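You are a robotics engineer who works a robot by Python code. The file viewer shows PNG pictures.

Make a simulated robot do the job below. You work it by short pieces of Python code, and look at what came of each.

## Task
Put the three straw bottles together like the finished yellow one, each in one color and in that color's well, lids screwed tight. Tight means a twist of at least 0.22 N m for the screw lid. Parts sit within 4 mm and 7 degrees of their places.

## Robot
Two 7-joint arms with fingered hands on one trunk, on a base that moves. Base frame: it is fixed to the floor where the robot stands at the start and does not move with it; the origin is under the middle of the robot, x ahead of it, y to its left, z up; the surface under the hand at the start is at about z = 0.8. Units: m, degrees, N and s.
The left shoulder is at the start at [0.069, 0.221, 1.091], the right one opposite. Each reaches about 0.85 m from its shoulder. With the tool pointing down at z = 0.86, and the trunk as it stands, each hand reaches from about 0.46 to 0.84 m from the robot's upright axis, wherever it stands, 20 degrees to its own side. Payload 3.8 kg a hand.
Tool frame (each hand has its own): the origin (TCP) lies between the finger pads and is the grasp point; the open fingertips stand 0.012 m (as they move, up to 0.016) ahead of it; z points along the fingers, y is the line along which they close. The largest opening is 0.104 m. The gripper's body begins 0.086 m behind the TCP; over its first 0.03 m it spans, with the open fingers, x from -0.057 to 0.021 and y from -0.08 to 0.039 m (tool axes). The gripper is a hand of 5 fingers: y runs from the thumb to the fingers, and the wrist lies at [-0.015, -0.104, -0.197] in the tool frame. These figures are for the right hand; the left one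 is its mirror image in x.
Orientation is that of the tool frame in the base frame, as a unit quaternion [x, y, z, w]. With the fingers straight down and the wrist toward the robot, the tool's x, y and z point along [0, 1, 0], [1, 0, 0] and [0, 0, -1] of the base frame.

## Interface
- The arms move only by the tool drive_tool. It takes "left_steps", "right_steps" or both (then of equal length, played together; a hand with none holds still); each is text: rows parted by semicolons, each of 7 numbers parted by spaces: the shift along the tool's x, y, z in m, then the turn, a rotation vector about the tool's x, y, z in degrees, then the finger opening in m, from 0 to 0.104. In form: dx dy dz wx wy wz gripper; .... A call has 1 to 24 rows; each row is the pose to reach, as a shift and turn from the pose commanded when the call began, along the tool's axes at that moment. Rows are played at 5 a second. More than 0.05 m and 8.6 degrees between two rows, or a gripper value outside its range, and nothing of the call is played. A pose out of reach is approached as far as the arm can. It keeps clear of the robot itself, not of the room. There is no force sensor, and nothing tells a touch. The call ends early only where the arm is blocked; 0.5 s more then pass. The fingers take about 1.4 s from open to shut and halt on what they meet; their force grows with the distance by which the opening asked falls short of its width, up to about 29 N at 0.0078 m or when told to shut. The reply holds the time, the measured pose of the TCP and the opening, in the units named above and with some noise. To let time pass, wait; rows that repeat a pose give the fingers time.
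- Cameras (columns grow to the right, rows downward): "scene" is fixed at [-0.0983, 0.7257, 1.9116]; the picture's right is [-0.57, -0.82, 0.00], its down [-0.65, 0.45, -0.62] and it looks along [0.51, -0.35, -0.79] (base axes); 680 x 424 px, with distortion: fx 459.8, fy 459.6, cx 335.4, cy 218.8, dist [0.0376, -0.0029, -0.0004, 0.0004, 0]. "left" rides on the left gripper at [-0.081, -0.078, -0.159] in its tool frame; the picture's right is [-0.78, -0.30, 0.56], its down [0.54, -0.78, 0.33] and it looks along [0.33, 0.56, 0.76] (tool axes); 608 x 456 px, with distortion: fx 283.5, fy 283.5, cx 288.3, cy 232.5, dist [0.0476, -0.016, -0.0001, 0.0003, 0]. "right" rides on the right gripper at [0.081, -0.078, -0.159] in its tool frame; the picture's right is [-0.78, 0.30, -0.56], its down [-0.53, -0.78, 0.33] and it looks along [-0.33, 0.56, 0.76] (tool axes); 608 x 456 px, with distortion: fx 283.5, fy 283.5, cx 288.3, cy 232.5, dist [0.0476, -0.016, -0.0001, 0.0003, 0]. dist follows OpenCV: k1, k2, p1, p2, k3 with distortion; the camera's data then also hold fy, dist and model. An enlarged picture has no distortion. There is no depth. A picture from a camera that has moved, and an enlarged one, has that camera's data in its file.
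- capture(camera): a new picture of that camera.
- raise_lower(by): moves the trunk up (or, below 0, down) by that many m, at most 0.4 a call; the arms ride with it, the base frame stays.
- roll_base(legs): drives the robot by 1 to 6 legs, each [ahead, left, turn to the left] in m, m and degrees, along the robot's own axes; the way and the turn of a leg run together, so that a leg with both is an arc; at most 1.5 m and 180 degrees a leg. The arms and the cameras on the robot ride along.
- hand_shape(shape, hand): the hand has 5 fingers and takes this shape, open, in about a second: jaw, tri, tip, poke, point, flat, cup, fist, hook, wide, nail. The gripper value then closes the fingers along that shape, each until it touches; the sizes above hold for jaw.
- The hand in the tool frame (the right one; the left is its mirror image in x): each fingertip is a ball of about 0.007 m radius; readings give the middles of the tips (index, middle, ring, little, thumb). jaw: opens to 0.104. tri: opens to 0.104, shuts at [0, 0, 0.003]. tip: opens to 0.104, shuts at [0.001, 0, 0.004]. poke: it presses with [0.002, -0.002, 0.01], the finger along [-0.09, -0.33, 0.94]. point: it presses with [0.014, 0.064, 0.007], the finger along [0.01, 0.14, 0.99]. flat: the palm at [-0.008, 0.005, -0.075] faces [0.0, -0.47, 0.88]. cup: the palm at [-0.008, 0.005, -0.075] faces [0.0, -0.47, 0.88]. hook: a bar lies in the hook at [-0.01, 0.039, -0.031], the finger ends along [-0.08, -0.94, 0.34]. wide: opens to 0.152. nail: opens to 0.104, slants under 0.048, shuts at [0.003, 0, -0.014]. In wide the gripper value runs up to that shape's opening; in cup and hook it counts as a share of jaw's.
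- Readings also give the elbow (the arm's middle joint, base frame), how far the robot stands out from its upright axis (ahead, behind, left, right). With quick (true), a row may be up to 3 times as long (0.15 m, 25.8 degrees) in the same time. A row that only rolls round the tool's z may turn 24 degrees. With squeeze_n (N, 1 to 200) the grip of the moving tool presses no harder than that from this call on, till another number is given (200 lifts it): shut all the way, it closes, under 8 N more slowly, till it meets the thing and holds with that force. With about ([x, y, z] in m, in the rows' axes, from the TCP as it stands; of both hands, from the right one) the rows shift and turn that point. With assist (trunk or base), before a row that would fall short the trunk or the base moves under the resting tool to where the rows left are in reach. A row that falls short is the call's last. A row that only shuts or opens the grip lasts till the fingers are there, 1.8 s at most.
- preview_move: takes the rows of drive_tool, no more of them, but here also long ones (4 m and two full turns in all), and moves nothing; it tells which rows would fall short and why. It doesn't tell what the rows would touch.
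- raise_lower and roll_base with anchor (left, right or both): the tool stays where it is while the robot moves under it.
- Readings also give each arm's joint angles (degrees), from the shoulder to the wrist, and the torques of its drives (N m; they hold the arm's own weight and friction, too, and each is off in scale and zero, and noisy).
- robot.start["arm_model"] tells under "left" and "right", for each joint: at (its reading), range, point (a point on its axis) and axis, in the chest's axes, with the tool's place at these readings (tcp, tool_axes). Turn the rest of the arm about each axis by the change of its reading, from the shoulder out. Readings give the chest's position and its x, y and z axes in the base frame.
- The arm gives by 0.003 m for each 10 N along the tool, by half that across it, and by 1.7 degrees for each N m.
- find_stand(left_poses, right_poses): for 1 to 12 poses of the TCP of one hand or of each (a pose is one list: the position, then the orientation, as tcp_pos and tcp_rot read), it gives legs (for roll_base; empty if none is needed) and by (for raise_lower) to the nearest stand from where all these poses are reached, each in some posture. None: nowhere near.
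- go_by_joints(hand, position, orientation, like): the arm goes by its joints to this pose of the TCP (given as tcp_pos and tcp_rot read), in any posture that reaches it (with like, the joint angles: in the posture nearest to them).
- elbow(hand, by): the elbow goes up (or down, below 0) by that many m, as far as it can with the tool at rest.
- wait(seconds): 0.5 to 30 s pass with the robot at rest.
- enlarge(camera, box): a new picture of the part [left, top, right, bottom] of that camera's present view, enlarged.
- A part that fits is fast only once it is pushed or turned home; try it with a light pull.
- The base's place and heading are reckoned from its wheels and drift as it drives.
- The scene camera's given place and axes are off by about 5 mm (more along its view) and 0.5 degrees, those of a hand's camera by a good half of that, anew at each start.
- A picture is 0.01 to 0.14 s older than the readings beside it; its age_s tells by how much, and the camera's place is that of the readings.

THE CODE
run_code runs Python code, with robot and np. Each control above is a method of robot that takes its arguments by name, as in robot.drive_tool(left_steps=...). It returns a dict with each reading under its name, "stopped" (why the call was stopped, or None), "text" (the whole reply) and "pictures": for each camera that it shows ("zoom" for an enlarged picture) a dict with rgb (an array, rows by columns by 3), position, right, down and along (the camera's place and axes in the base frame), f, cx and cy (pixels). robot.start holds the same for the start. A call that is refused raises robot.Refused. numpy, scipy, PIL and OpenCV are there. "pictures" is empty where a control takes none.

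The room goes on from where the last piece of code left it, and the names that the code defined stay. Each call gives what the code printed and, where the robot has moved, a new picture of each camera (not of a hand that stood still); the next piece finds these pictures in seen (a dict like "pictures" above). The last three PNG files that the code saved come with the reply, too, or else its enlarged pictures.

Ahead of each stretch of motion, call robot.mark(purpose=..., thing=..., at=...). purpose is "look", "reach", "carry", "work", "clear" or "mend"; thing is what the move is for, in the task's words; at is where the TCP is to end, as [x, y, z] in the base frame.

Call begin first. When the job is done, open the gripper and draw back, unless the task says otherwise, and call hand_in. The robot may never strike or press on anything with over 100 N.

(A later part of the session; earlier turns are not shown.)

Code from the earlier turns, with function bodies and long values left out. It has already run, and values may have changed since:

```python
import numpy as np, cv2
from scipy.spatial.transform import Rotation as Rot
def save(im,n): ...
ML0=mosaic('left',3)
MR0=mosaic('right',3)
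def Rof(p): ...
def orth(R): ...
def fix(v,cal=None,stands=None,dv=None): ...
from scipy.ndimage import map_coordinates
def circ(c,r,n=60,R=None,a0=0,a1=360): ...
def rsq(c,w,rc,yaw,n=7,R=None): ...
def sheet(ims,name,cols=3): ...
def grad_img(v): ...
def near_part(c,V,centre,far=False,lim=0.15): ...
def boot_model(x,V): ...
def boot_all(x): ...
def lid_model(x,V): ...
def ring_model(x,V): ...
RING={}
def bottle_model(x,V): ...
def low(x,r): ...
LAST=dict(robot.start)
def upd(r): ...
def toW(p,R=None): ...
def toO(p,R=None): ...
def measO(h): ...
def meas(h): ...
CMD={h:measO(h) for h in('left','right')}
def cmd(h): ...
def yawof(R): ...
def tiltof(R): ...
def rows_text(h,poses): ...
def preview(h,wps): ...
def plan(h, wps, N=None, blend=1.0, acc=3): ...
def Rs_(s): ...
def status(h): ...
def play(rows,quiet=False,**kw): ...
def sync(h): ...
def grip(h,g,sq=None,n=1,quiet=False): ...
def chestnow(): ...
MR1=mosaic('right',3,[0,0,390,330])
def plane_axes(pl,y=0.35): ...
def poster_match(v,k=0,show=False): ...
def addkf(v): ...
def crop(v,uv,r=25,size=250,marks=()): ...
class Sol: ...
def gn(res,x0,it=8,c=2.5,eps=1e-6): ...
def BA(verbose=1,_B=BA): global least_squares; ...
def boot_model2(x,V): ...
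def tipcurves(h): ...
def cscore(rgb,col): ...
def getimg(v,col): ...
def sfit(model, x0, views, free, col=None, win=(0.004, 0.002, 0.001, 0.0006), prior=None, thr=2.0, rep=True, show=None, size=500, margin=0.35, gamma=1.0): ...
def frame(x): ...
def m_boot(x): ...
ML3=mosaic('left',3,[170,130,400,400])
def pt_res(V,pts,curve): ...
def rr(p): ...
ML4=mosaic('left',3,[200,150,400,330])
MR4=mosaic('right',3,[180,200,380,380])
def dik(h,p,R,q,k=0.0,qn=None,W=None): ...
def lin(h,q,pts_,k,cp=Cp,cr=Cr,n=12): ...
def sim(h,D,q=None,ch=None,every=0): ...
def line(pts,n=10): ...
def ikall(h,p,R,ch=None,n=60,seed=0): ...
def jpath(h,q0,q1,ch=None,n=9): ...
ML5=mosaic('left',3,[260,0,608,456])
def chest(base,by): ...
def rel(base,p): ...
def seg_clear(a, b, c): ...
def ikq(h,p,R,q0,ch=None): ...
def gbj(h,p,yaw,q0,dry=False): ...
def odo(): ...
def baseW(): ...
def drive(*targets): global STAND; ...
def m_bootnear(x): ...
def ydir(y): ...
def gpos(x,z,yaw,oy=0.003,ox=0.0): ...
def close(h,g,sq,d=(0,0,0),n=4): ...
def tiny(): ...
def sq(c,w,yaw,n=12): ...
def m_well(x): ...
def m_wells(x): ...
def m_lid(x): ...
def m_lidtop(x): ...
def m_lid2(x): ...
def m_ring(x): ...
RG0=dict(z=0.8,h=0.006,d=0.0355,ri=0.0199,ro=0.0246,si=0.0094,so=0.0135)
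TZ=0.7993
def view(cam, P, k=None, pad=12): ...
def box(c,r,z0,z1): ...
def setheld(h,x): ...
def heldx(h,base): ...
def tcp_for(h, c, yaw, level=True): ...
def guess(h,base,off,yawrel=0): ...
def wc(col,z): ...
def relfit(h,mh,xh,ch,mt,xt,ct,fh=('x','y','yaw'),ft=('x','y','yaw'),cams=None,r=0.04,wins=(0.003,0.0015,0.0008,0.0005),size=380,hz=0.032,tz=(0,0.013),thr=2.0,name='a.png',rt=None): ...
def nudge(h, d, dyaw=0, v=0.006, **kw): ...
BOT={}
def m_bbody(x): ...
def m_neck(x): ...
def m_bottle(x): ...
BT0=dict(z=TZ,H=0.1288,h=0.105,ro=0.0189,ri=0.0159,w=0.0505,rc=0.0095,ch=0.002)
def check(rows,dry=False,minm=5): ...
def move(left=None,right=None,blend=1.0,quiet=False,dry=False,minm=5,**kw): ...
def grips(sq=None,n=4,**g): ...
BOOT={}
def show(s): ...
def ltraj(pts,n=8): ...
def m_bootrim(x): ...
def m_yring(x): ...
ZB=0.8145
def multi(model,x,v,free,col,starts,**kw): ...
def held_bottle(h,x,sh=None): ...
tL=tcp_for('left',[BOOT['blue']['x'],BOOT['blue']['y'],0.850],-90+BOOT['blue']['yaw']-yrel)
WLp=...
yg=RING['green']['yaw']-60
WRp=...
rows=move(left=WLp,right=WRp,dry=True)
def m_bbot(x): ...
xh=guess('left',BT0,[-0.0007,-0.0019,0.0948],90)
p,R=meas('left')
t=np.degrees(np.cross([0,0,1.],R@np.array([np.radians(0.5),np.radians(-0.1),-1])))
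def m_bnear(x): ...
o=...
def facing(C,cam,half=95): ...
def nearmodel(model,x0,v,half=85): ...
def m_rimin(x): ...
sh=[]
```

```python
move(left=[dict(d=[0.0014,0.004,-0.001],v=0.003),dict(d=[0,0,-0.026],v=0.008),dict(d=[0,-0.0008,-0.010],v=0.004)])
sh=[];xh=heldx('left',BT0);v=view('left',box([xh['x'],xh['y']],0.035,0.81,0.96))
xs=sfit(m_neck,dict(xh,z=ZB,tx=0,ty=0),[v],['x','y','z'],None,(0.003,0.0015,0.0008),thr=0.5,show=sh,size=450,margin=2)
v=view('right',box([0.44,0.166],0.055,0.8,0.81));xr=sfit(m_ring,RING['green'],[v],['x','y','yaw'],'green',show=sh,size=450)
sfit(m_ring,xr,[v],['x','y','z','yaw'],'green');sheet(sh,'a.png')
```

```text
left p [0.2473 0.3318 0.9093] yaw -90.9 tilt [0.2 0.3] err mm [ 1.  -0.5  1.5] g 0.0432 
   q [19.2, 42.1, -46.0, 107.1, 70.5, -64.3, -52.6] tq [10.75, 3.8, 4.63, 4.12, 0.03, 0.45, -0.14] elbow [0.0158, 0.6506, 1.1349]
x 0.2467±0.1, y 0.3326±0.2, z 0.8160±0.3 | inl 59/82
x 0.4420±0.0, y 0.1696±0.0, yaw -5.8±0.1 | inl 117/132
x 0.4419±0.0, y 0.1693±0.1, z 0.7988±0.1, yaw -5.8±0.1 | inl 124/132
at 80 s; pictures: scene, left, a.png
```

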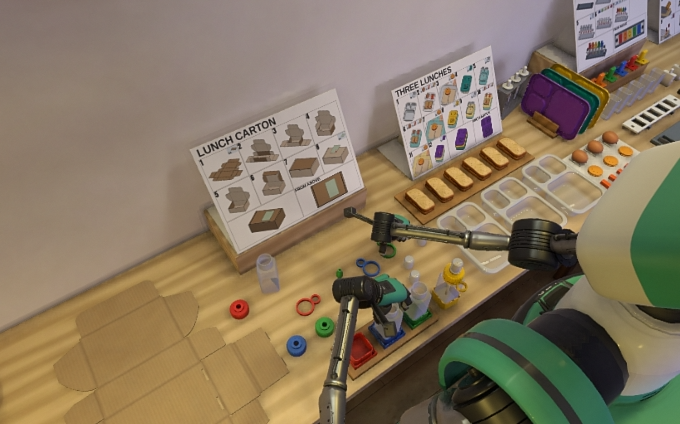

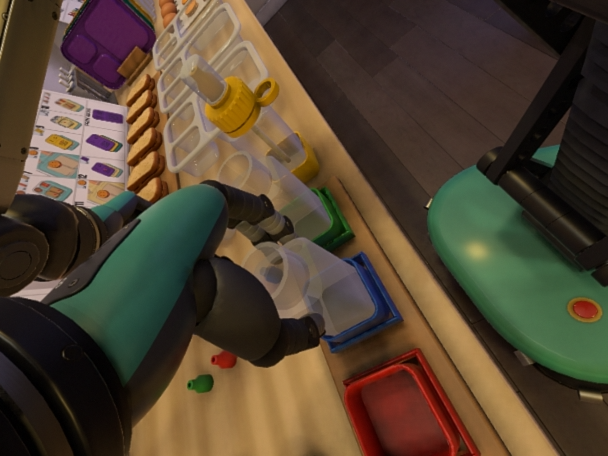

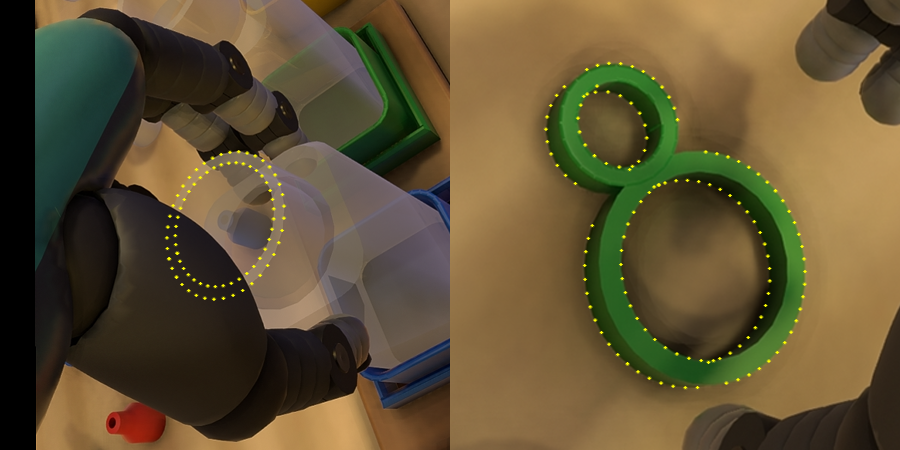

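```python
move(left=[dict(d=[0,0,-0.0015],v=0.002)])
sync('right');gg=gpos(xr,TZ+0.011,yg,0.001)
robot.mark(purpose='reach',thing='green ring',at=[float(a) for a in gg])
DR=plan('right',[dict(p=gg+[0,0,0.016],yaw=yg,tilt=(0,0),v=0.012),dict(p=gg,v=0.005)])
DL=plan('left',[dict(d=[0,0,0.003])],N=len(DR));DL[:,6]=np.minimum(0.064,0.036+0.007*np.arange(1,len(DR)+1))
assert check({'right':DR});play({'left':DL,'right':DR});print(LAST['right_fingertips'])
v=view('right',box([0.44,0.166],0.055,0.8,0.81));save(v,'a.png');sfit(m_ring,xr,[v],['x','y','z','yaw'],'green')
```

```text
left p [0.2474 0.332  0.9093] yaw -90.9 tilt [0.1 0.3] err mm [ 1.1 -0.3  3. ] g 0.0429 
   q [19.2, 42.1, -46.0, 107.1, 70.7, -64.3, -52.8] tq [10.89, 3.92, 4.51, 3.48, -0.11, 0.47, -0.16] elbow [0.0158, 0.6506, 1.1349]
left p [0.248  0.3329 0.9095] yaw -90.8 tilt [0.3 0.2] err mm [1.7 0.6 0.2] g 0.0636 
   q [19.3, 42.1, -46.0, 106.9, 70.6, -64.4, -52.7] tq [12.82, 2.87, 5.03, 4.88, 0.33, 0.57, -0.16] elbow [0.0158, 0.6506, 1.1349]
right p [0.4449 0.1666 0.8125] yaw -65.9 tilt [ 0.  -0.1] err mm [ 2.5 -2.1  2.2] g 0.0646 
   q [46.4, -9.9, -57.2, 26.3, -1.2, -77.6, 112.2] tq [16.57, -3.24, -0.12, 2.28, -0.47, -0.23, 0.18] elbow [0.137, 0.103, 1.1614]
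[[0.0084, 0.0397, 0.0037], [-0.0096, 0.0388, 0.0026], [-0.0247, -0.0065, -0.0547], [-0.0354, -0.0084, -0.0616], [-0.0005, -0.0412, 0.0028]]
x 0.4423±0.0, y 0.1687±0.1, z 0.7986±0.1, yaw -5.8±0.1 | inl 113/132
at 82 s; pictures: scene, right, left, a.png
```

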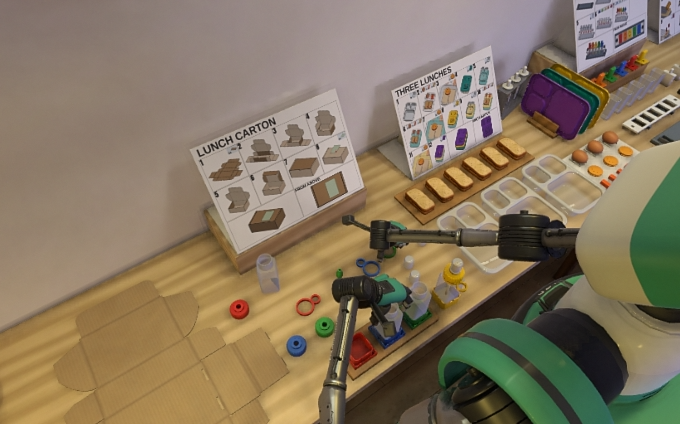

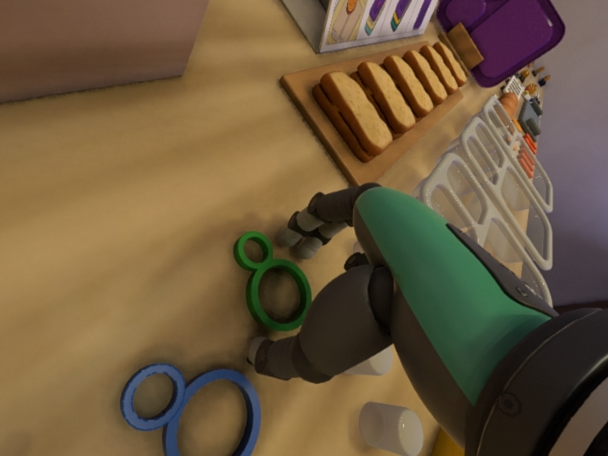

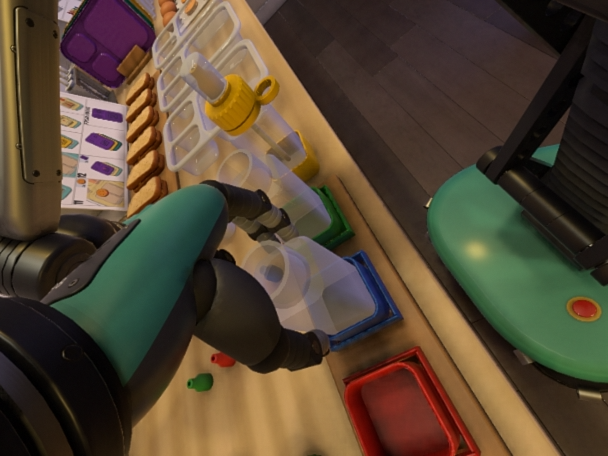

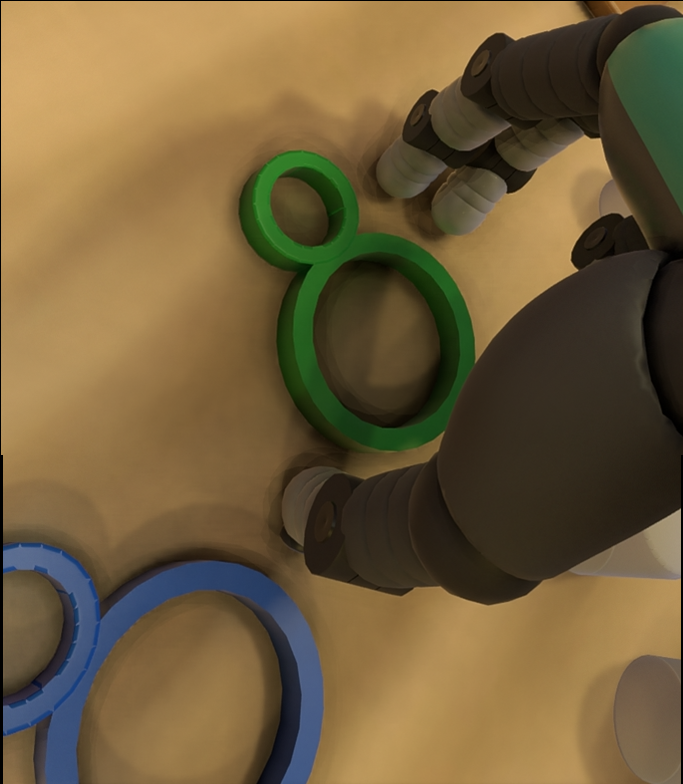

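```python
move(right=[dict(d=[-0.002,0.0012,-0.002],v=0.002)])
grips(8,right=0.036,n=5);print(LAST['right_fingertips'])
def held_ring(h,col,x,sh=None,free=('x','y','z','yaw','tx','ty')):
    v=view(h,box([x['x'],x['y']],0.05,x['z'],x['z']+0.01))
    x=sfit(m_ring,dict({'tx':0,'ty':0},**x),[v],list(free),col,(0.003,0.0015,0.0008,0.0005),show=sh,size=600,margin=0.6);setheld(h,x);return x
sh=[];xr=held_ring('right','green',xr,sh);sheet(sh,'a.png')
```

```text
right p [0.4436 0.1683 0.8115] yaw -65.9 tilt [-0.2 -0. ] err mm [ 3.2 -1.6  3.2] g 0.0653 
   q [49.1, -8.2, -69.9, 27.1, 11.0, -77.9, 115.5] tq [14.37, -2.97, 0.14, 0.62, 0.21, -0.24, 0.08] elbow [0.1442, 0.1004, 1.1648]
right p [0.4453 0.1695 0.8121] yaw -65.9 tilt [0.  0.4] err mm [ 4.9 -0.4  3.8] g 0.0408 
   q [48.9, -7.5, -69.8, 28.4, 11.0, -78.1, 115.7] tq [14.64, -2.67, 0.2, 0.35, -0.01, -0.21, 0.05] elbow [0.1433, 0.0959, 1.1644]
[[0.0088, 0.0275, 0.0034], [-0.0097, 0.0279, 0.0037], [-0.025, -0.0058, -0.0653], [-0.037, -0.0054, -0.069], [0.0006, -0.0281, 0.0028]]
x 0.4409±0.0, y 0.1699±0.1, z 0.7987±0.2, yaw -6.1±0.1, tx 0.1±0.2, ty 0.3±0.2 | inl 89/132
in hand [-3.9 -2.1 13.3] axis [0.5 0.2] yaw rel 59.8
at 85 s; pictures: scene, right, a.png
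```

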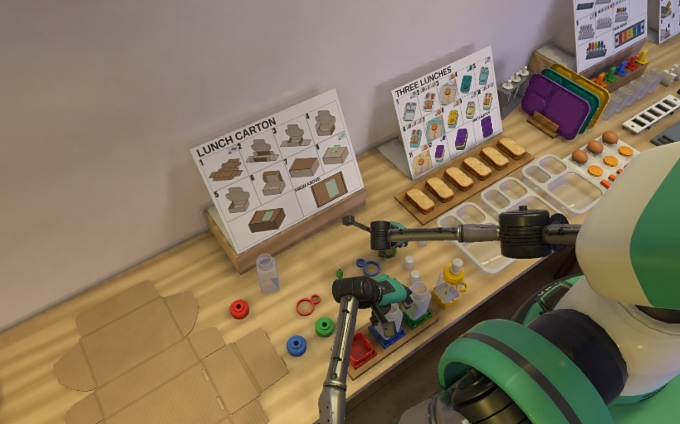

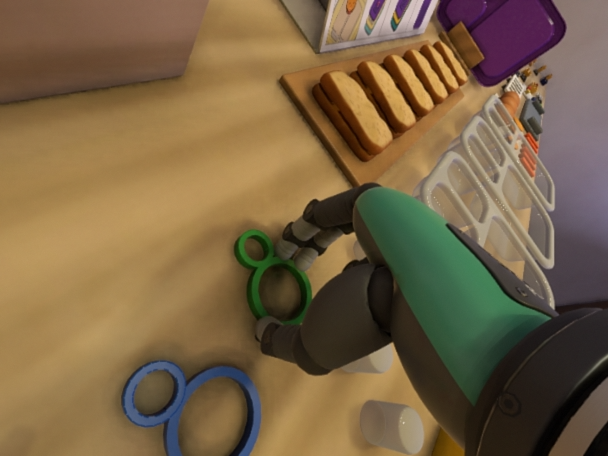

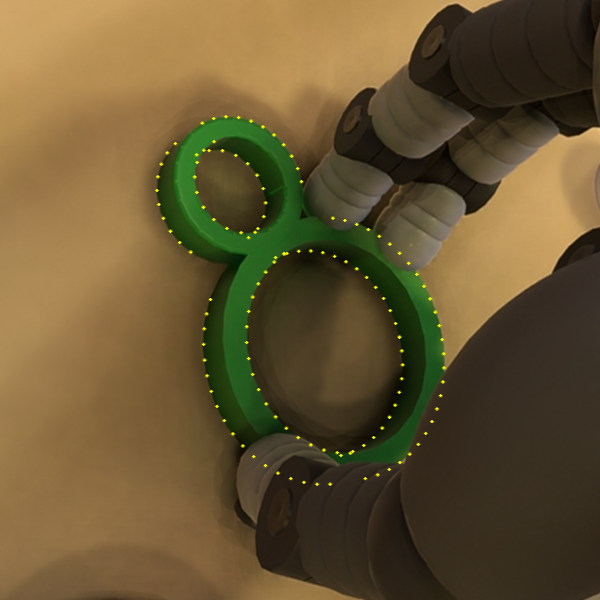

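```python
robot.mark(purpose='carry',thing='green ring',at=[0.244,0.243,0.935])
move(right=[dict(d=[0.002,0,0.012],v=0.004),dict(d=[-0.004,0,0.025],v=0.015)],left=[dict(d=[0,0,0.065],v=0.02)])
sh=[];xr=held_ring('right','green',heldx('right',RG0),sh);sheet(sh,'a.png');print(LAST['right_fingertips'])
```

```text
left p [0.2471 0.3337 0.9752] yaw -90.8 tilt [0.3 0.2] err mm [0.8 1.4 0.9] g 0.0636 
   q [22.6, 45.0, -42.8, 115.3, 73.4, -70.4, -45.7] tq [11.99, 3.42, 5.27, 4.95, 0.33, 0.61, -0.03] elbow [0.0237, 0.6651, 1.1516]
right p [0.4399 0.1704 0.8466] yaw -66.0 tilt [-0.   0.1] err mm [1.5 0.5 1.3] g 0.0402 
   q [50.9, 0.9, -76.1, 45.4, 18.5, -87.4, 118.4] tq [18.38, -2.54, 2.06, 2.03, -0.57, -0.38, 0.05] elbow [0.1536, 0.0573, 1.1671]
x 0.4371±0.0, y 0.1692±0.1, z 0.8335±0.2, yaw -6.0±0.1, tx -0.2±0.1, ty -1.5±0.2 | inl 99/132
in hand [-3.1 -0.  13.1] axis [-1.2 -0.7] yaw rel 60.0
[[0.0088, 0.0275, 0.0034], [-0.0097, 0.0279, 0.0037], [-0.025, -0.0058, -0.0653], [-0.0371, -0.0054, -0.0699], [0.0006, -0.0271, 0.0027]]
at 87 s; pictures: scene, right, left, a.png
```

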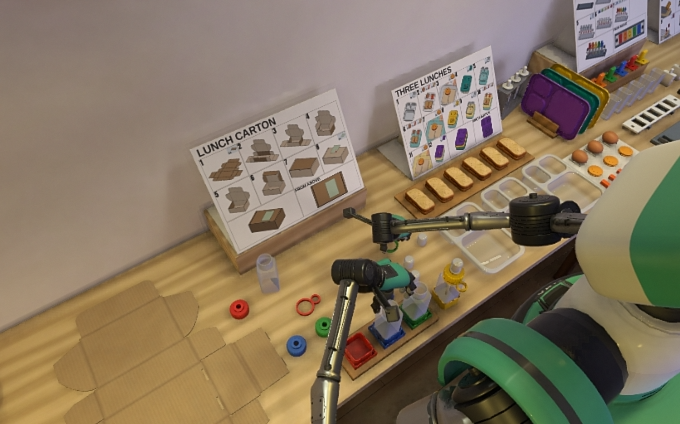

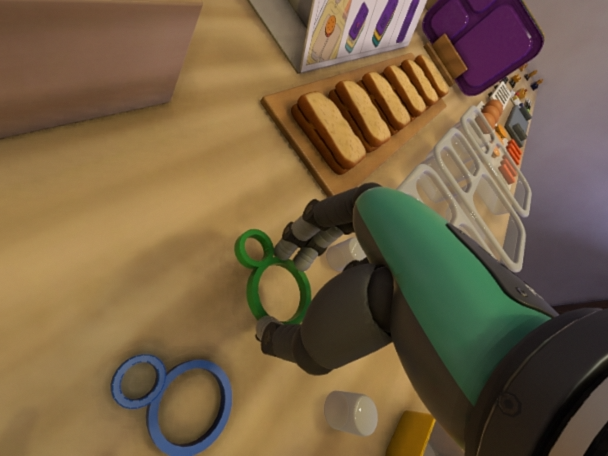

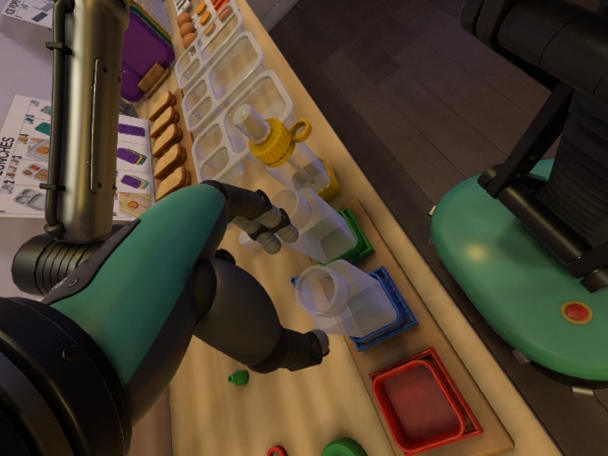

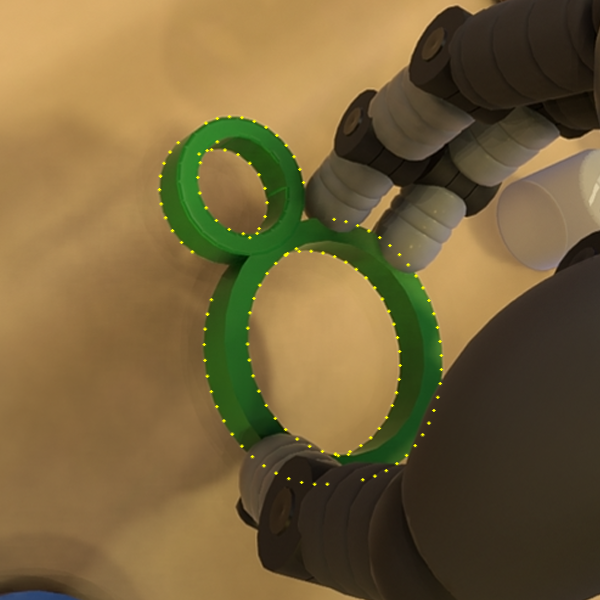

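```python
data={'left':[(ML0,[0.3863,0.4596,1.089],[0.707,0.707,0.001,0]),(ML5,[0.614,0.6143,1.0982],[0.716,0.695,0.042,0.038]),(ML4,[0.6254,0.616,0.8873],[0.718,0.696,0.001,-0.001]),(ML3,[0.6241,0.6148,0.8335],[0.718,0.696,0.001,-0.001])],
'right':[(MR0,[0.4723,0.0412,1.0943],[0.707,0.708,0,0]),(MR1,[0.4484,-0.4693,1.0307],[0.94,0.341,0.002,0]),(MR4,[0.5305,-0.5504,0.8281],[0.944,0.33,0.002,0])]}
MOUNT={}
for h in data:
    data[h].append((robot.capture(camera=h)['pictures'][h],LAST[h+'_tcp_pos'],LAST[h+'_tcp_rot']));data[h].append((seen[h],LAST[h+'_tcp_pos'],LAST[h+'_tcp_rot']))
    Rs=[];ps=[]
    for v,p,q in data[h]:
        R=Rot.from_quat(q).as_matrix();Rs.append(R.T@orth(Rof(v)));ps.append(R.T@(v['position']-np.array(p)))
    Rm=orth(np.mean(Rs,0));MOUNT[h]=(np.mean(ps,0),Rm)
    for R,p in zip(Rs,ps): print(h,(p*1e3).round(1),np.degrees(Rot.from_matrix(R@Rm.T).as_rotvec()).round(2))
    print(Rm.T)
tiny()
```

```text
left [ -79.1  -78.1 -160.8] [ 0.07 -0.19  0.06]
left [ -80.9  -79.  -158.7] [-0.12  0.09  0.04]
left [ -81.9  -79.1 -158.9] [ 0.05  0.04 -0.09]
left [ -81.9  -78.5 -159.4] [ 0.01 -0.07 -0.09]
left [ -80.9  -78.6 -158. ] [-0.    0.06  0.04]
left [ -80.9  -78.6 -158. ] [-0.    0.06  0.04]
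[[-0.7754 -0.2961  0.5578]
 [ 0.5355 -0.7765  0.3322]
 [ 0.3347  0.5562  0.7606]]
right [  81.2  -76.2 -159.2] [ 0.03 -0.    0.17]
right [  81.4  -78.4 -159.5] [ 0.08  0.   -0.12]
right [  81.5  -79.7 -159.7] [-0.08 -0.04 -0.1 ]
right [  79.9  -77.9 -159.5] [-0.01  0.02  0.02]
right [  79.9  -77.9 -159.5] [-0.01  0.02  0.02]
[[-0.7766  0.2958 -0.5562]
 [-0.5344 -0.7768  0.3331]
 [-0.3335  0.5559  0.7614]]
at 87 s; pictures: t.png
```

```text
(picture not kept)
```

```python
MOUNT['left']=(np.array([-0.081,-0.078,-0.159]),MOUNT['left'][1]);MOUNT['right']=(np.array([0.081,-0.078,-0.159]),MOUNT['right'][1])
_mc={}
def measO(h):
    key=(h,LAST['clock'],tuple(LAST[h+'_tcp_pos']))
    if key not in _mc:
        v=robot.capture(camera=h)['pictures'][h];R=orth(Rof(v))@MOUNT[h][1].T;_mc[key]=(np.array(v['position'])-R@MOUNT[h][0],R)
    return _mc[key]
def rawpos(h): return toW(np.array(LAST[h+'_tcp_pos']))
def status(h):
    p,R=meas(h);pc,Rc=cmd(h)
    print(h,'p',p.round(4),'yaw %.1f'%yawof(R),'tilt',tiltof(R).round(1),'err',((p-pc)*1e3).round(1),'raw',((rawpos(h)-pc)*1e3).round(1),'g',LAST[h+'_grip_width'],'\n   q',np.round(LAST[h+'_joint angles']).astype(int).tolist(),'tq',LAST[h+'_joint torques'])
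setheld('right',xr)
vl=view('left',box([0.245,0.287],0.07,0.92,0.945));vs=view('scene',box([0.245,0.287],0.07,0.92,0.945));sh=[];NECK={}
for c in('green','blue'):
    x0=dict(BT0,x=BOOT[c]['x'],y=BOOT[c]['y'],z=ZB,yaw=0)
    NECK[c]=sfit(m_neck,x0,[vl],['x','y'],None,(0.003,0.0015,0.0007),thr=0.5,show=sh,size=350,margin=0.8)
    sfit(m_neck,NECK[c],[vl],['x','y','z'],None,(0.0015,0.0007),thr=0.5)
sheet(sh,'b.png')
sync('left');sync('right')
def nc(c,z): return np.array([NECK[c]['x'],NECK[c]['y'],z])
ZN=ZB+0.1288
tR=tcp_for('right',nc('green',ZN+0.010),120)
y2=BOT[2]['yaw'];g2=gpos(BOT[2],TZ+0.094,y2,0.0)
WRp=[dict(p=[0.42,0.18,0.93],yaw=-30,w=8.4),dict(p=[0.36,0.22,0.99],yaw=25,w=8.4),dict(tR,p=tR['p']+[0.01,0.003,0.02],yaw=tR['yaw']-12,w=8.4),dict(tR,v=0.012)]
WLp=[dict(p=[0.36,0.44,1.0],yaw=-65,tilt=(0,0)),dict(p=g2+[-0.01,0,0.09],yaw=y2,g=0.074),dict(p=g2+[0,0,0.05]),dict(p=g2,v=0.02)]
rows=move(left=WLp,right=WRp,dry=True);print(np.c_[rows['left'][:,:4],rows['right'][:,:4]][::3].round(2))
```

```text
in hand [-2.1 -0.1 13.6] axis [-1.1 -0.7] yaw rel 60.0
x 0.2450±0.0, y 0.2434±0.0 | inl 55/82
x 0.2451±0.1, y 0.2432±0.3, z 0.8142±0.4 | inl 57/82
x 0.2464±0.0, y 0.3324±0.0 | inl 81/82
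x 0.2463±0.1, y 0.3325±0.1, z 0.8147±0.3 | inl 81/82
left {'q': [44.9, 24.0, -36.0, 45.7, 58.2, -46.4, -28.9], 'margin': 29, 'j': 4, 'err': 0.0, 'elbow': [0.13, 0.58, 1.17], 'ezmin': 1.15, 'j4': 46, 'step': 5, 'n': 25}
right {'q': [68.4, 37.0, -94.0, 101.0, 102.4, -57.1, -66.9], 'margin': 25, 'j': 2, 'err': 0.0, 'elbow': [0.15, -0.12, 1.25], 'ezmin': 1.16, 'j4': 49, 'step': 13, 'n': 25}
right hand would fall short: row 23, 24 (row 23: joint 6, 7 at its end (1 is at the shoulder); short by 0.004 m and 160.0 degrees; another posture of the arm reaches the last pose; with assist the robot looks for a place from which the rows are in reach)
ok False
[[  0.25   0.34   0.97 -90.25   0.44   0.17   0.85 -63.92]
 [  0.29   0.37   0.98 -82.08   0.43   0.18   0.9  -41.34]
 [  0.34   0.42   0.99 -70.31   0.41   0.19   0.94 -16.55]
 [  0.39   0.45   1.   -57.75   0.38   0.21   0.97   8.25]
 [  0.45   0.47   0.99 -44.51   0.35   0.22   0.99  33.05]
 [  0.51   0.49   0.98 -31.61   0.32   0.23   0.99  57.84]
 [  0.54   0.5    0.95 -26.6    0.29   0.24   0.99  82.63]
 [  0.54   0.5    0.91 -26.6    0.25   0.24   0.98 106.97]
 [  0.54   0.5    0.89 -26.6    0.24   0.24   0.97 119.99]]
at 87 s; pictures: scene, b.png
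```

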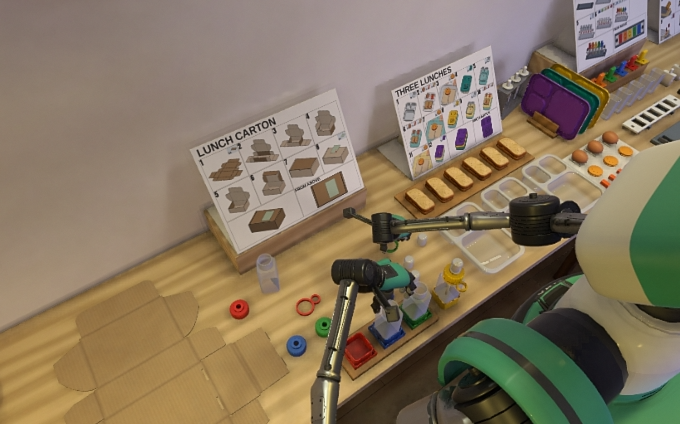

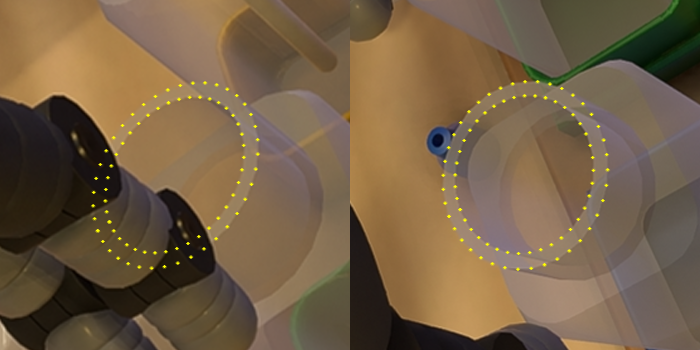

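```python
def rows_text(h,poses):
    p0,R0=CMD[h];out=[];prev=np.zeros(3)
    for p,R,g in poses:
        p,R=toO(p,R);d=R0.T@(p-p0);w=np.degrees(Rot.from_matrix(R0.T@R).as_rotvec());n=np.linalg.norm(w)
        if n>1e-6: w=min([w*(n+360*k)/n for k in(-1,0,1)],key=lambda a:np.linalg.norm(a-prev))
        prev=w;out.append(' '.join('%.5f'%v for v in d)+' '+' '.join('%.3f'%v for v in w)+' %.4f'%min(max(g,0),0.104))
    return '; '.join(out)
WRp=[dict(p=[0.42,0.18,0.93],yaw=-30,w=8.5),dict(p=[0.36,0.22,0.99],yaw=25,w=8.5),dict(tR,p=tR['p']+[0.01,0.003,0.02],yaw=tR['yaw']-17,w=8.5),dict(tR,v=0.012,w=8.5)]
rows=move(left=WLp,right=WRp,dry=True)
move(left=WLp,right=WRp)
sh=[];xr=held_ring('right','green',heldx('right',RG0),sh);sheet(sh,'b.png')
o=relfit('right',m_ring,xr,'green',m_neck,NECK['green'],None,fh=('x','y'),ft=('x','y'),hz=0.008,tz=(0.11,0.13),thr=0.5,r=0.045,rt=0.02)
```

```text
left {'q': [44.9, 24.0, -36.0, 45.7, 58.2, -46.4, -28.9], 'margin': 29, 'j': 4, 'err': 0.0, 'elbow': [0.13, 0.58, 1.17], 'ezmin': 1.15, 'j4': 46, 'step': 5, 'n': 24}
right {'q': [68.6, 37.0, -94.3, 101.0, 102.7, -56.9, -66.9], 'margin': 25, 'j': 2, 'err': 0.0, 'elbow': [0.15, -0.12, 1.25], 'ezmin': 1.16, 'j4': 49, 'step': 13, 'n': 24}
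ok True
left p [0.5375 0.5019 0.8936] yaw -26.4 tilt [ 0.1 -0.3] err [-0.5 -0.8  0.3] raw [-0.6 -1.4 -0.7] g 0.0722 
   q [45, 24, -35, 46, 57, -47, -28] tq [22.04, 3.59, 3.58, 5.42, 0.06, 0.68, -0.09]
right p [0.2425 0.2389 0.9661] yaw 120.0 tilt [ 0.6 -0.9] err [-0.3 -3.6 -0.7] raw [ 0.1 -3.6 -1.4] g 0.0404 
   q [68, 38, -93, 101, 102, -58, -67] tq [16.51, 0.67, 5.46, 1.71, 0.64, 0.23, 0.2]
x 0.2446±0.0, y 0.2396±0.1, z 0.9523±0.2, yaw 179.3±0.1, tx 1.1±0.2, ty -0.2±0.2 | inl 96/132
in hand [-2.  -0.3 13.9] axis [-0.2 -1.5] yaw rel 59.3
right
x 0.2446±0.0, y 0.2396±0.0 | inl 98/132
x 0.2458±0.0, y 0.2430±0.0 | inl 53/82
   target-held mm [1.13 3.38] dyaw 0.7 slope [0.22 0.63]
scene
x 0.2436±0.1, y 0.2398±0.1 | inl 47/132
x 0.2456±0.1, y 0.2430±0.1 | inl 34/82
   target-held mm [1.98 3.22] dyaw 0.7 slope [ 0.35 -0.51]
joint: shift mm [1.5  3.29] held higher by -0.19
at 92 s; pictures: scene, right, left, b.png, a.png
```

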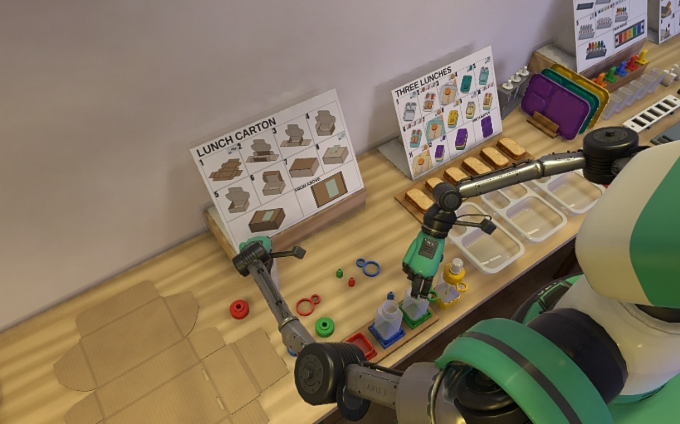

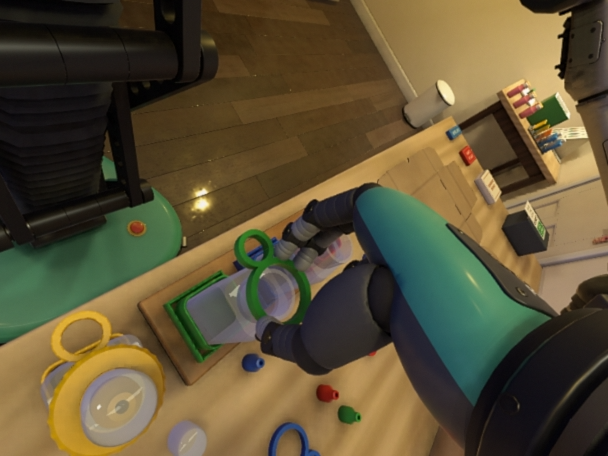

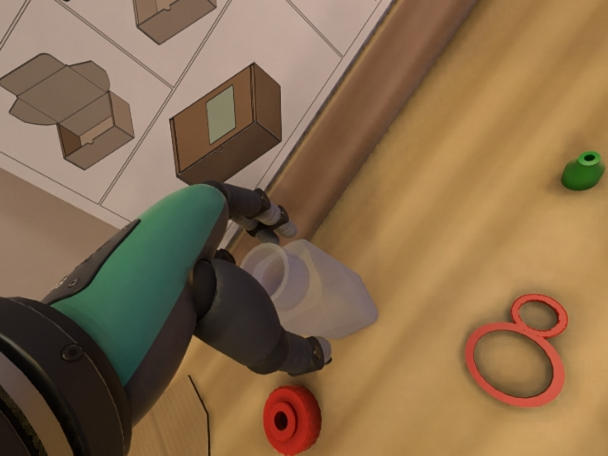

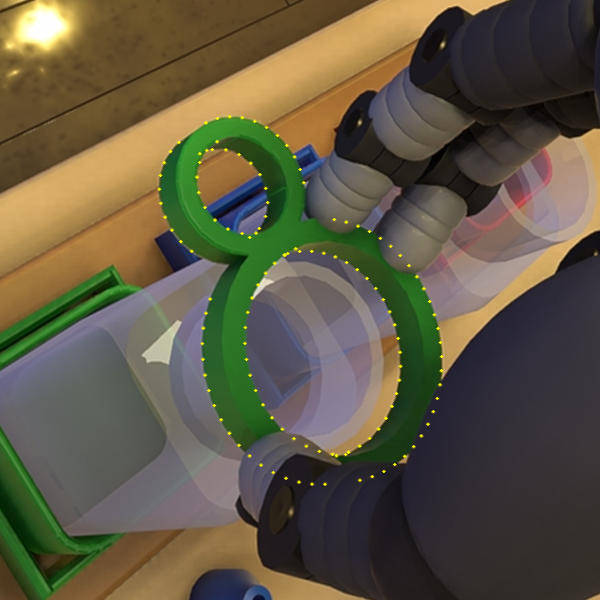

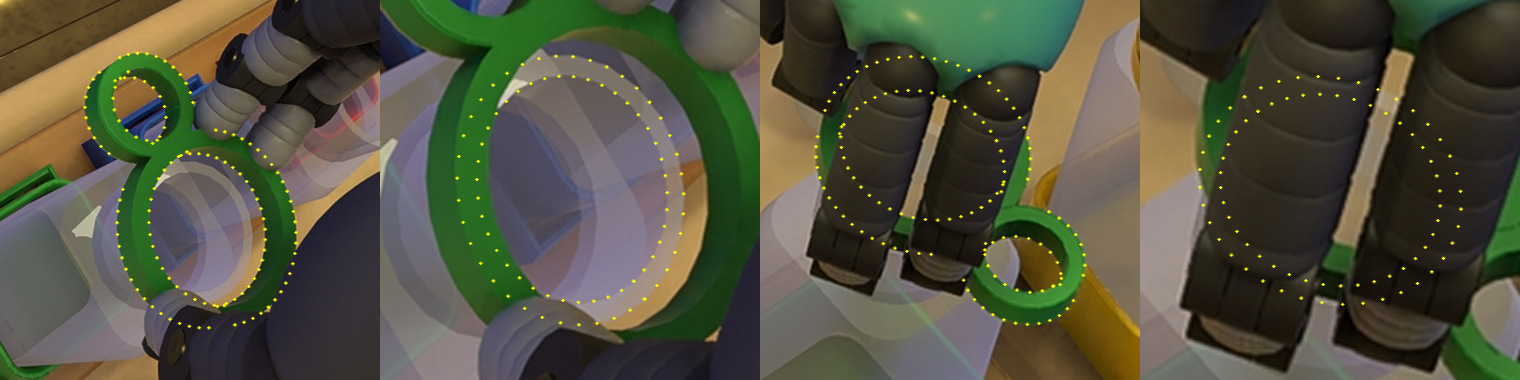

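```python
move(right=[dict(d=[0.0012,0.0034,-0.006],v=0.004,tilt=tuple(tiltof(cmd('right')[1])+np.degrees(meas('right')[1].T@np.radians([-0.7,0.1,0]))[:2]))])
def ringrel(h,col,sh):
    xr=held_ring(h,col,heldx(h,RG0));v=view(h,box([xr['x'],xr['y']],0.025,ZN-0.02,ZN+0.012),k=5)
    n=sfit(m_neck,dict(NECK[col],x=xr['x'],y=xr['y']),[v],['x','y'],None,(0.003,0.0015,0.0007,0.0004),thr=0.5,show=sh,size=500,margin=0.6)
    d=np.array([n['x']-xr['x'],n['y']-xr['y']]);print('neck-ring mm',(d*1e3).round(2),'gap',round((xr['z']-ZN)*1e3,1));return d,xr
sh=[];d,xr=ringrel('right','green',sh);sheet(sh,'a.png')
```

```text
right p [0.2455 0.2437 0.9589] yaw 119.9 tilt [ 1.2 -0.6] err [ 1.5 -2.2 -1.9] raw [ 2.1 -1.2 -2. ] g 0.0406 
   q [68, 36, -94, 100, 102, -58, -67] tq [15.59, 0.66, 5.5, 1.17, 0.62, 0.24, 0.18]
x 0.2475±0.0, y 0.2441±0.1, z 0.9452±0.2, yaw 178.8±0.1, tx 0.6±0.2, ty -0.1±0.2 | inl 96/132
in hand [-1.7 -0.4 13.8] axis [-0.2 -1.6] yaw rel 58.9
x 0.2491±0.0, y 0.2451±0.0 | inl 22/82
neck-ring mm [1.56 1.02] gap 1.9
at 94 s; pictures: scene, right, a.png
```

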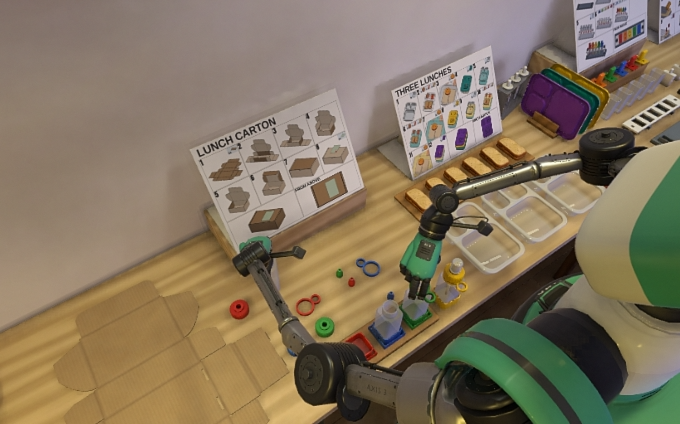

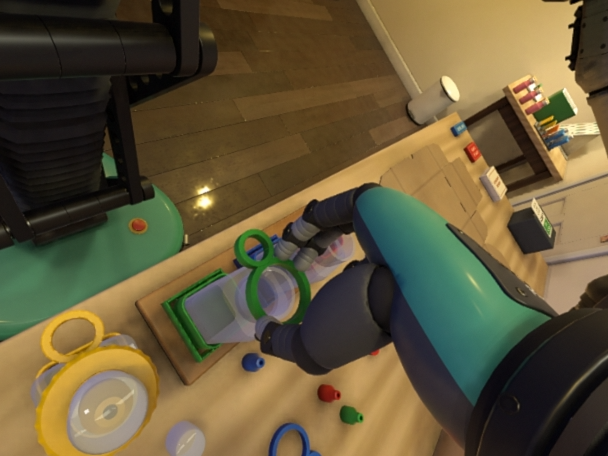

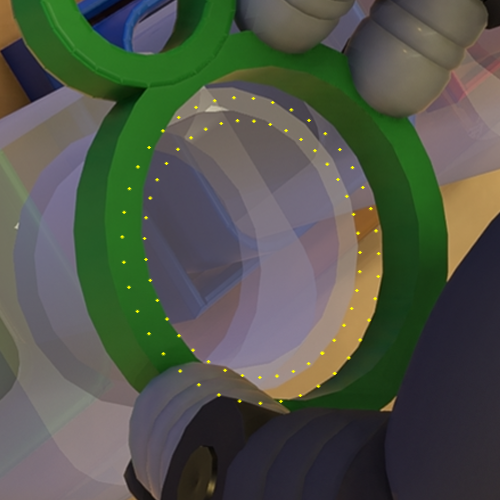

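```python
def masked(v,col,th=0.12,dark=150,grow=4):
    m=(cscore(v['rgb'],col)>th)|(v['rgb'].astype(int).sum(2)<dark)
    m=cv2.morphologyEx(m.astype(np.uint8),cv2.MORPH_OPEN,np.ones((3,3)));m=cv2.dilate(m,np.ones((2*grow+1,2*grow+1)))>0
    w={k:a for k,a in v.items() if not k.startswith('_')};g=grad_img(w).copy();g[m]=np.nan;w['_g']=g;w['rgb']=v['rgb'].copy();w['rgb'][m]//=3;return w
_sf=sfit
_mapc=map_coordinates
def _nanfix():
    import re
    return None
_norm=np.linalg.norm
class _NP:
    def __getattr__(s,k): return getattr(np,k)
import types
src_note='NaN gradients give no peaks'
def sfit(*a,**k):
    class L:
        solve=staticmethod(np.linalg.solve);inv=staticmethod(np.linalg.inv)
        @staticmethod
        def norm(x,axis=None): return np.nan_to_num(_norm(x,axis=axis),nan=-1e-3) if axis==2 else _norm(x,axis=axis)
    n=_NP();n.linalg=L
    f=types.FunctionType(_sf.__code__,dict(globals(),np=n),'sfit',_sf.__defaults__);return f(*a,**k)
def ringrel(h,col,sh,v=None):
    xr=held_ring(h,col,heldx(h,RG0));v=masked(view(h,box([xr['x'],xr['y']],0.025,ZN-0.02,ZN+0.012),k=5),col,th={'red':0.3,'green':0.1,'blue':0.22}[col])
    x0=dict(NECK[col]);st_=[dict(x=a,y=b) for a in(-0.0015,0,0.0015) for b in(-0.0015,0,0.0015)]
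    n=multi(m_neck,x0,v,['x','y'],None,st_,win=(0.001,0.0005),thr=0.7)
    n=sfit(m_neck,n,[v],['x','y'],None,(0.0004,),thr=0.7,show=sh,size=500,margin=0.6)
    d=np.array([n['x']-xr['x'],n['y']-xr['y']]);print('neck-ring mm',(d*1e3).round(2),'gap',round((xr['z']-ZN)*1e3,1));return d,xr
sh=[];d,xr=ringrel('right','green',sh);sheet(sh,'a.png')
```

```text
x 0.2475±0.0, y 0.2440±0.1, z 0.9453±0.2, yaw 178.8±0.1, tx 0.5±0.2, ty -0.1±0.2 | inl 95/132
in hand [-1.7 -0.4 13.7] axis [-0.3 -1.6] yaw rel 58.9
x 0.2463±0.0, y 0.2429±0.0 | inl 43/82
neck-ring mm [-1.25 -1.09] gap 2.0
at 94 s; pictures: a.png
```

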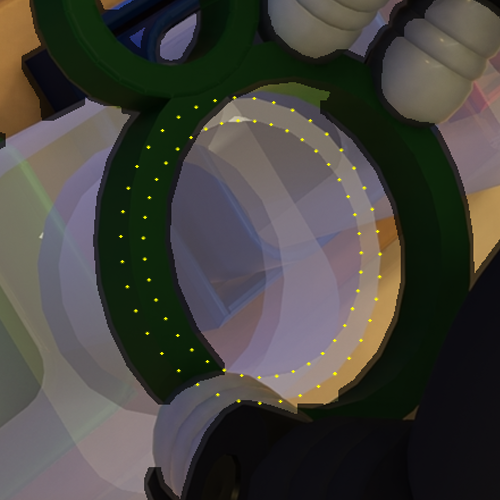

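```python
move(right=[dict(d=[-0.0012,-0.0011,-0.0008],v=0.002)])
sh=[];d,xr=ringrel('right','green',sh);sheet(sh,'a.png')
```

```text
right p [0.2447 0.2425 0.9582] yaw 120.0 tilt [ 1.2 -0.6] err [ 1.9 -2.4 -1.8] raw [ 1.7 -2.7 -0.9] g 0.0406 
   q [67, 36, -94, 100, 102, -58, -67] tq [16.16, 1.14, 6.11, 1.01, 0.81, 0.15, 0.1]
x 0.2467±0.0, y 0.2428±0.1, z 0.9445±0.2, yaw 179.0±0.1, tx 0.6±0.2, ty -0.1±0.2 | inl 95/132
in hand [-1.7 -0.4 13.7] axis [-0.3 -1.7] yaw rel 58.9
x 0.2464±0.0, y 0.2428±0.0 | inl 49/82
neck-ring mm [-0.32  0.03] gap 1.2
at 94 s; pictures: scene, a.png
```

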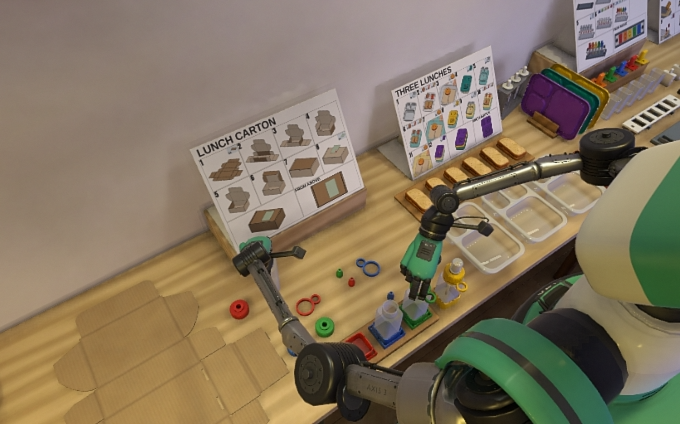

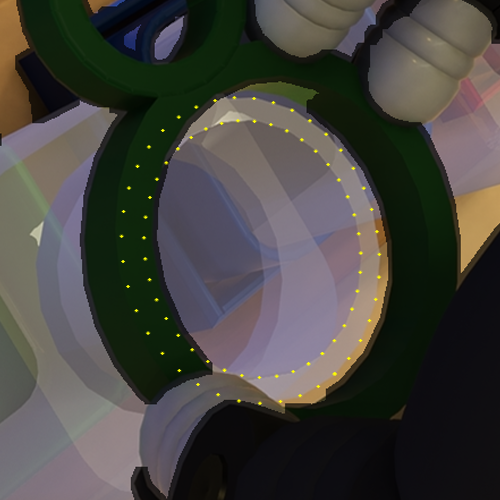

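```python
move(right=[dict(d=[-0.0002,0,-0.005],v=0.003),dict(d=[0,0,-0.019],v=0.007)])
sh=[];xr=held_ring('right','green',heldx('right',RG0),sh);sheet(sh,'a.png')
```

```text
right p [0.2434 0.2439 0.9351] yaw 120.1 tilt [ 1.2 -0.6] err [ 0.8 -0.9 -0.9] raw [ 0.7 -0.6 -1. ] g 0.0406 
   q [65, 35, -94, 97, 100, -56, -69] tq [15.36, 0.63, 5.36, 1.71, 0.61, 0.22, 0.14]
x 0.2455±0.0, y 0.2443±0.2, z 0.9214±0.2, yaw 178.7±0.2, tx 0.9±0.2, ty -0.5±0.2 | inl 68/132
in hand [-1.8 -0.4 13.7] axis [ 0.3 -1.8] yaw rel 58.6
at 96 s; pictures: scene, right, a.png
```

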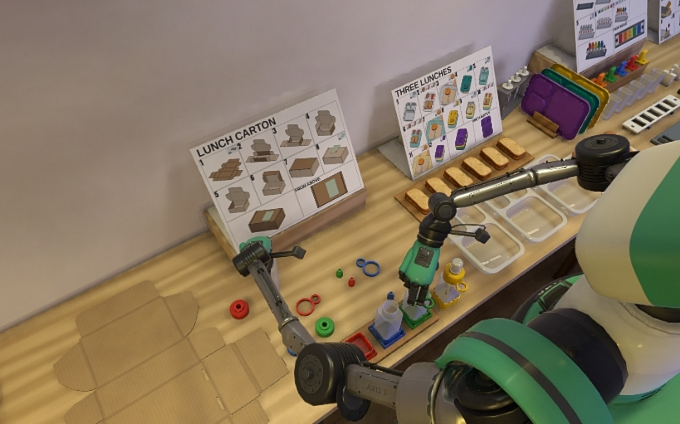

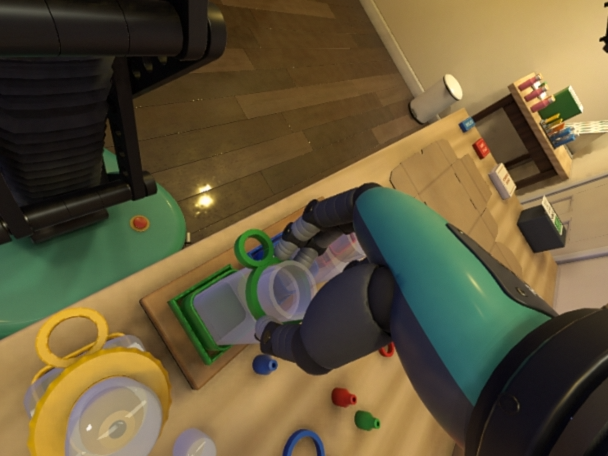

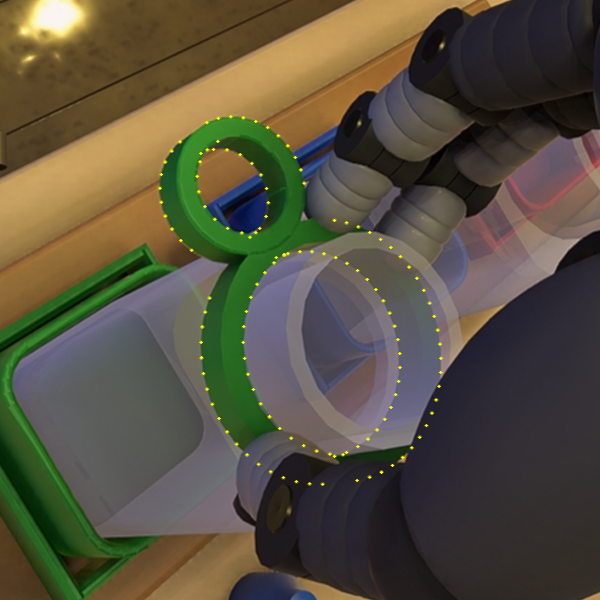

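```python
robot.mark(purpose='reach',thing='clear bottle for the red boot',at=[float(a) for a in g2])
DL=plan('left',[dict(d=[0,0,0])],N=6);DL[:,6]=[0.066,0.058,0.050,0.042,0.036,0.036]
DR=plan('right',[dict(d=[0,0,-0.001])],N=6);DR[:,6]=[0.036,0.043,0.050,0.057,0.060,0.060]
play({'left':DL,'right':DR},squeeze_n=20)
sh=[];x=guess('left',BT0,[0,-0.001,0.0945],0);x['z']=TZ;x=held_bottle('left',x,sh);sheet(sh,'a.png')
sync('left');sync('right')
yrel=(x['yaw']-yawof(meas('left')[1])+45)%90-45
tL=tcp_for('left',[BOOT['red']['x'],BOOT['red']['y'],0.850],-90+BOOT['red']['yaw']-yrel)
yb_=RING['blue']['yaw']-63;gb=gpos(RING['blue'],TZ+0.013,yb_,0.001)
WLp=[dict(d=[-0.004,0,0.055],v=0.025),dict(p=[0.36,0.49,0.97],yaw=-65,v=0.03),dict(tL,p=tL['p']+[0.004,0.004,0.022],v=0.03),dict(tL,v=0.012)]
WRp=[dict(d=[0,0,0.04],v=0.025,yaw=112,w=8.5),dict(p=[0.33,0.24,0.99],yaw=65,tilt=(0,0),w=8.5),dict(p=gb+[-0.005,0,0.08],yaw=yb_+10,g=0.066,w=8.5),dict(p=gb+[0,0,0.03],yaw=yb_,v=0.025)]
rows=move(left=WLp,right=WRp,dry=True);print(np.c_[rows['left'][:,:4],rows['right'][:,:4]][::2].round(2))
```

```text
left p [0.5368 0.5023 0.8935] yaw -26.3 tilt [ 0.2 -0.2] err [-1.3 -0.4  0.2] raw [-1.  -1.2 -0.9] g 0.0427 
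   q [44, 24, -35, 46, 57, -47, -28] tq [22.39, 3.36, 4.03, 5.83, 0.2, 0.81, -0.08]
right p [0.2435 0.2444 0.937 ] yaw 119.9 tilt [ 1.4 -0.7] err [ 0.9 -0.4  1.9] raw [ 1.2 -2.6  1.5] g 0.0601 
   q [65, 35, -94, 98, 100, -56, -68] tq [13.85, 1.24, 4.01, 0.6, 0.41, 0.16, 0.07]
x 0.5380±0.1, y 0.5032±0.1, yaw -27.4±0.2, tx 0.6±0.0, ty 0.1±0.0 | inl 79/139
in hand [ 1.7  1.  94.2] axis [-0.7  0.2] yaw rel -1.1
left {'q': [12.1, 54.6, -33.2, 111.4, 83.2, -67.0, -59.6], 'margin': 32, 'j': 4, 'err': 0.0, 'elbow': [-0.02, 0.7, 1.17], 'ezmin': 1.16, 'j4': 47, 'step': 5, 'n': 23}
right {'q': [48.9, 0.4, -81.4, 53.9, 14.2, -81.3, 107.6], 'margin': 23, 'j': 2, 'err': 0.0, 'elbow': [0.14, 0.06, 1.16], 'ezmin': 1.16, 'j4': 54, 'step': 14, 'n': 23}
ok True
[[  0.54   0.5    0.9  -26.25   0.24   0.24   0.94 118.66]
 [  0.53   0.5    0.92 -26.25   0.25   0.24   0.98 108.6 ]
 [  0.52   0.5    0.95 -29.22   0.28   0.24   0.98  92.26]
 [  0.48   0.5    0.95 -37.84   0.31   0.24   0.99  75.53]
 [  0.44   0.5    0.96 -47.25   0.34   0.24   0.98  58.79]
 [  0.4    0.49   0.97 -56.66   0.35   0.24   0.97  42.05]
 [  0.36   0.49   0.97 -65.71   0.36   0.24   0.95  25.31]
 [  0.32   0.47   0.97 -73.79   0.38   0.24   0.93   8.57]
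 [  0.28   0.44   0.97 -81.68   0.39   0.24   0.92  -8.17]
 [  0.25   0.43   0.96 -87.83   0.41   0.24   0.9  -24.9 ]
 [  0.25   0.42   0.95 -88.99   0.42   0.24   0.87 -37.81]
 [  0.24   0.42   0.94 -88.99   0.42   0.24   0.84 -42.42]]
at 100 s; pictures: scene, right, left, a.png
```

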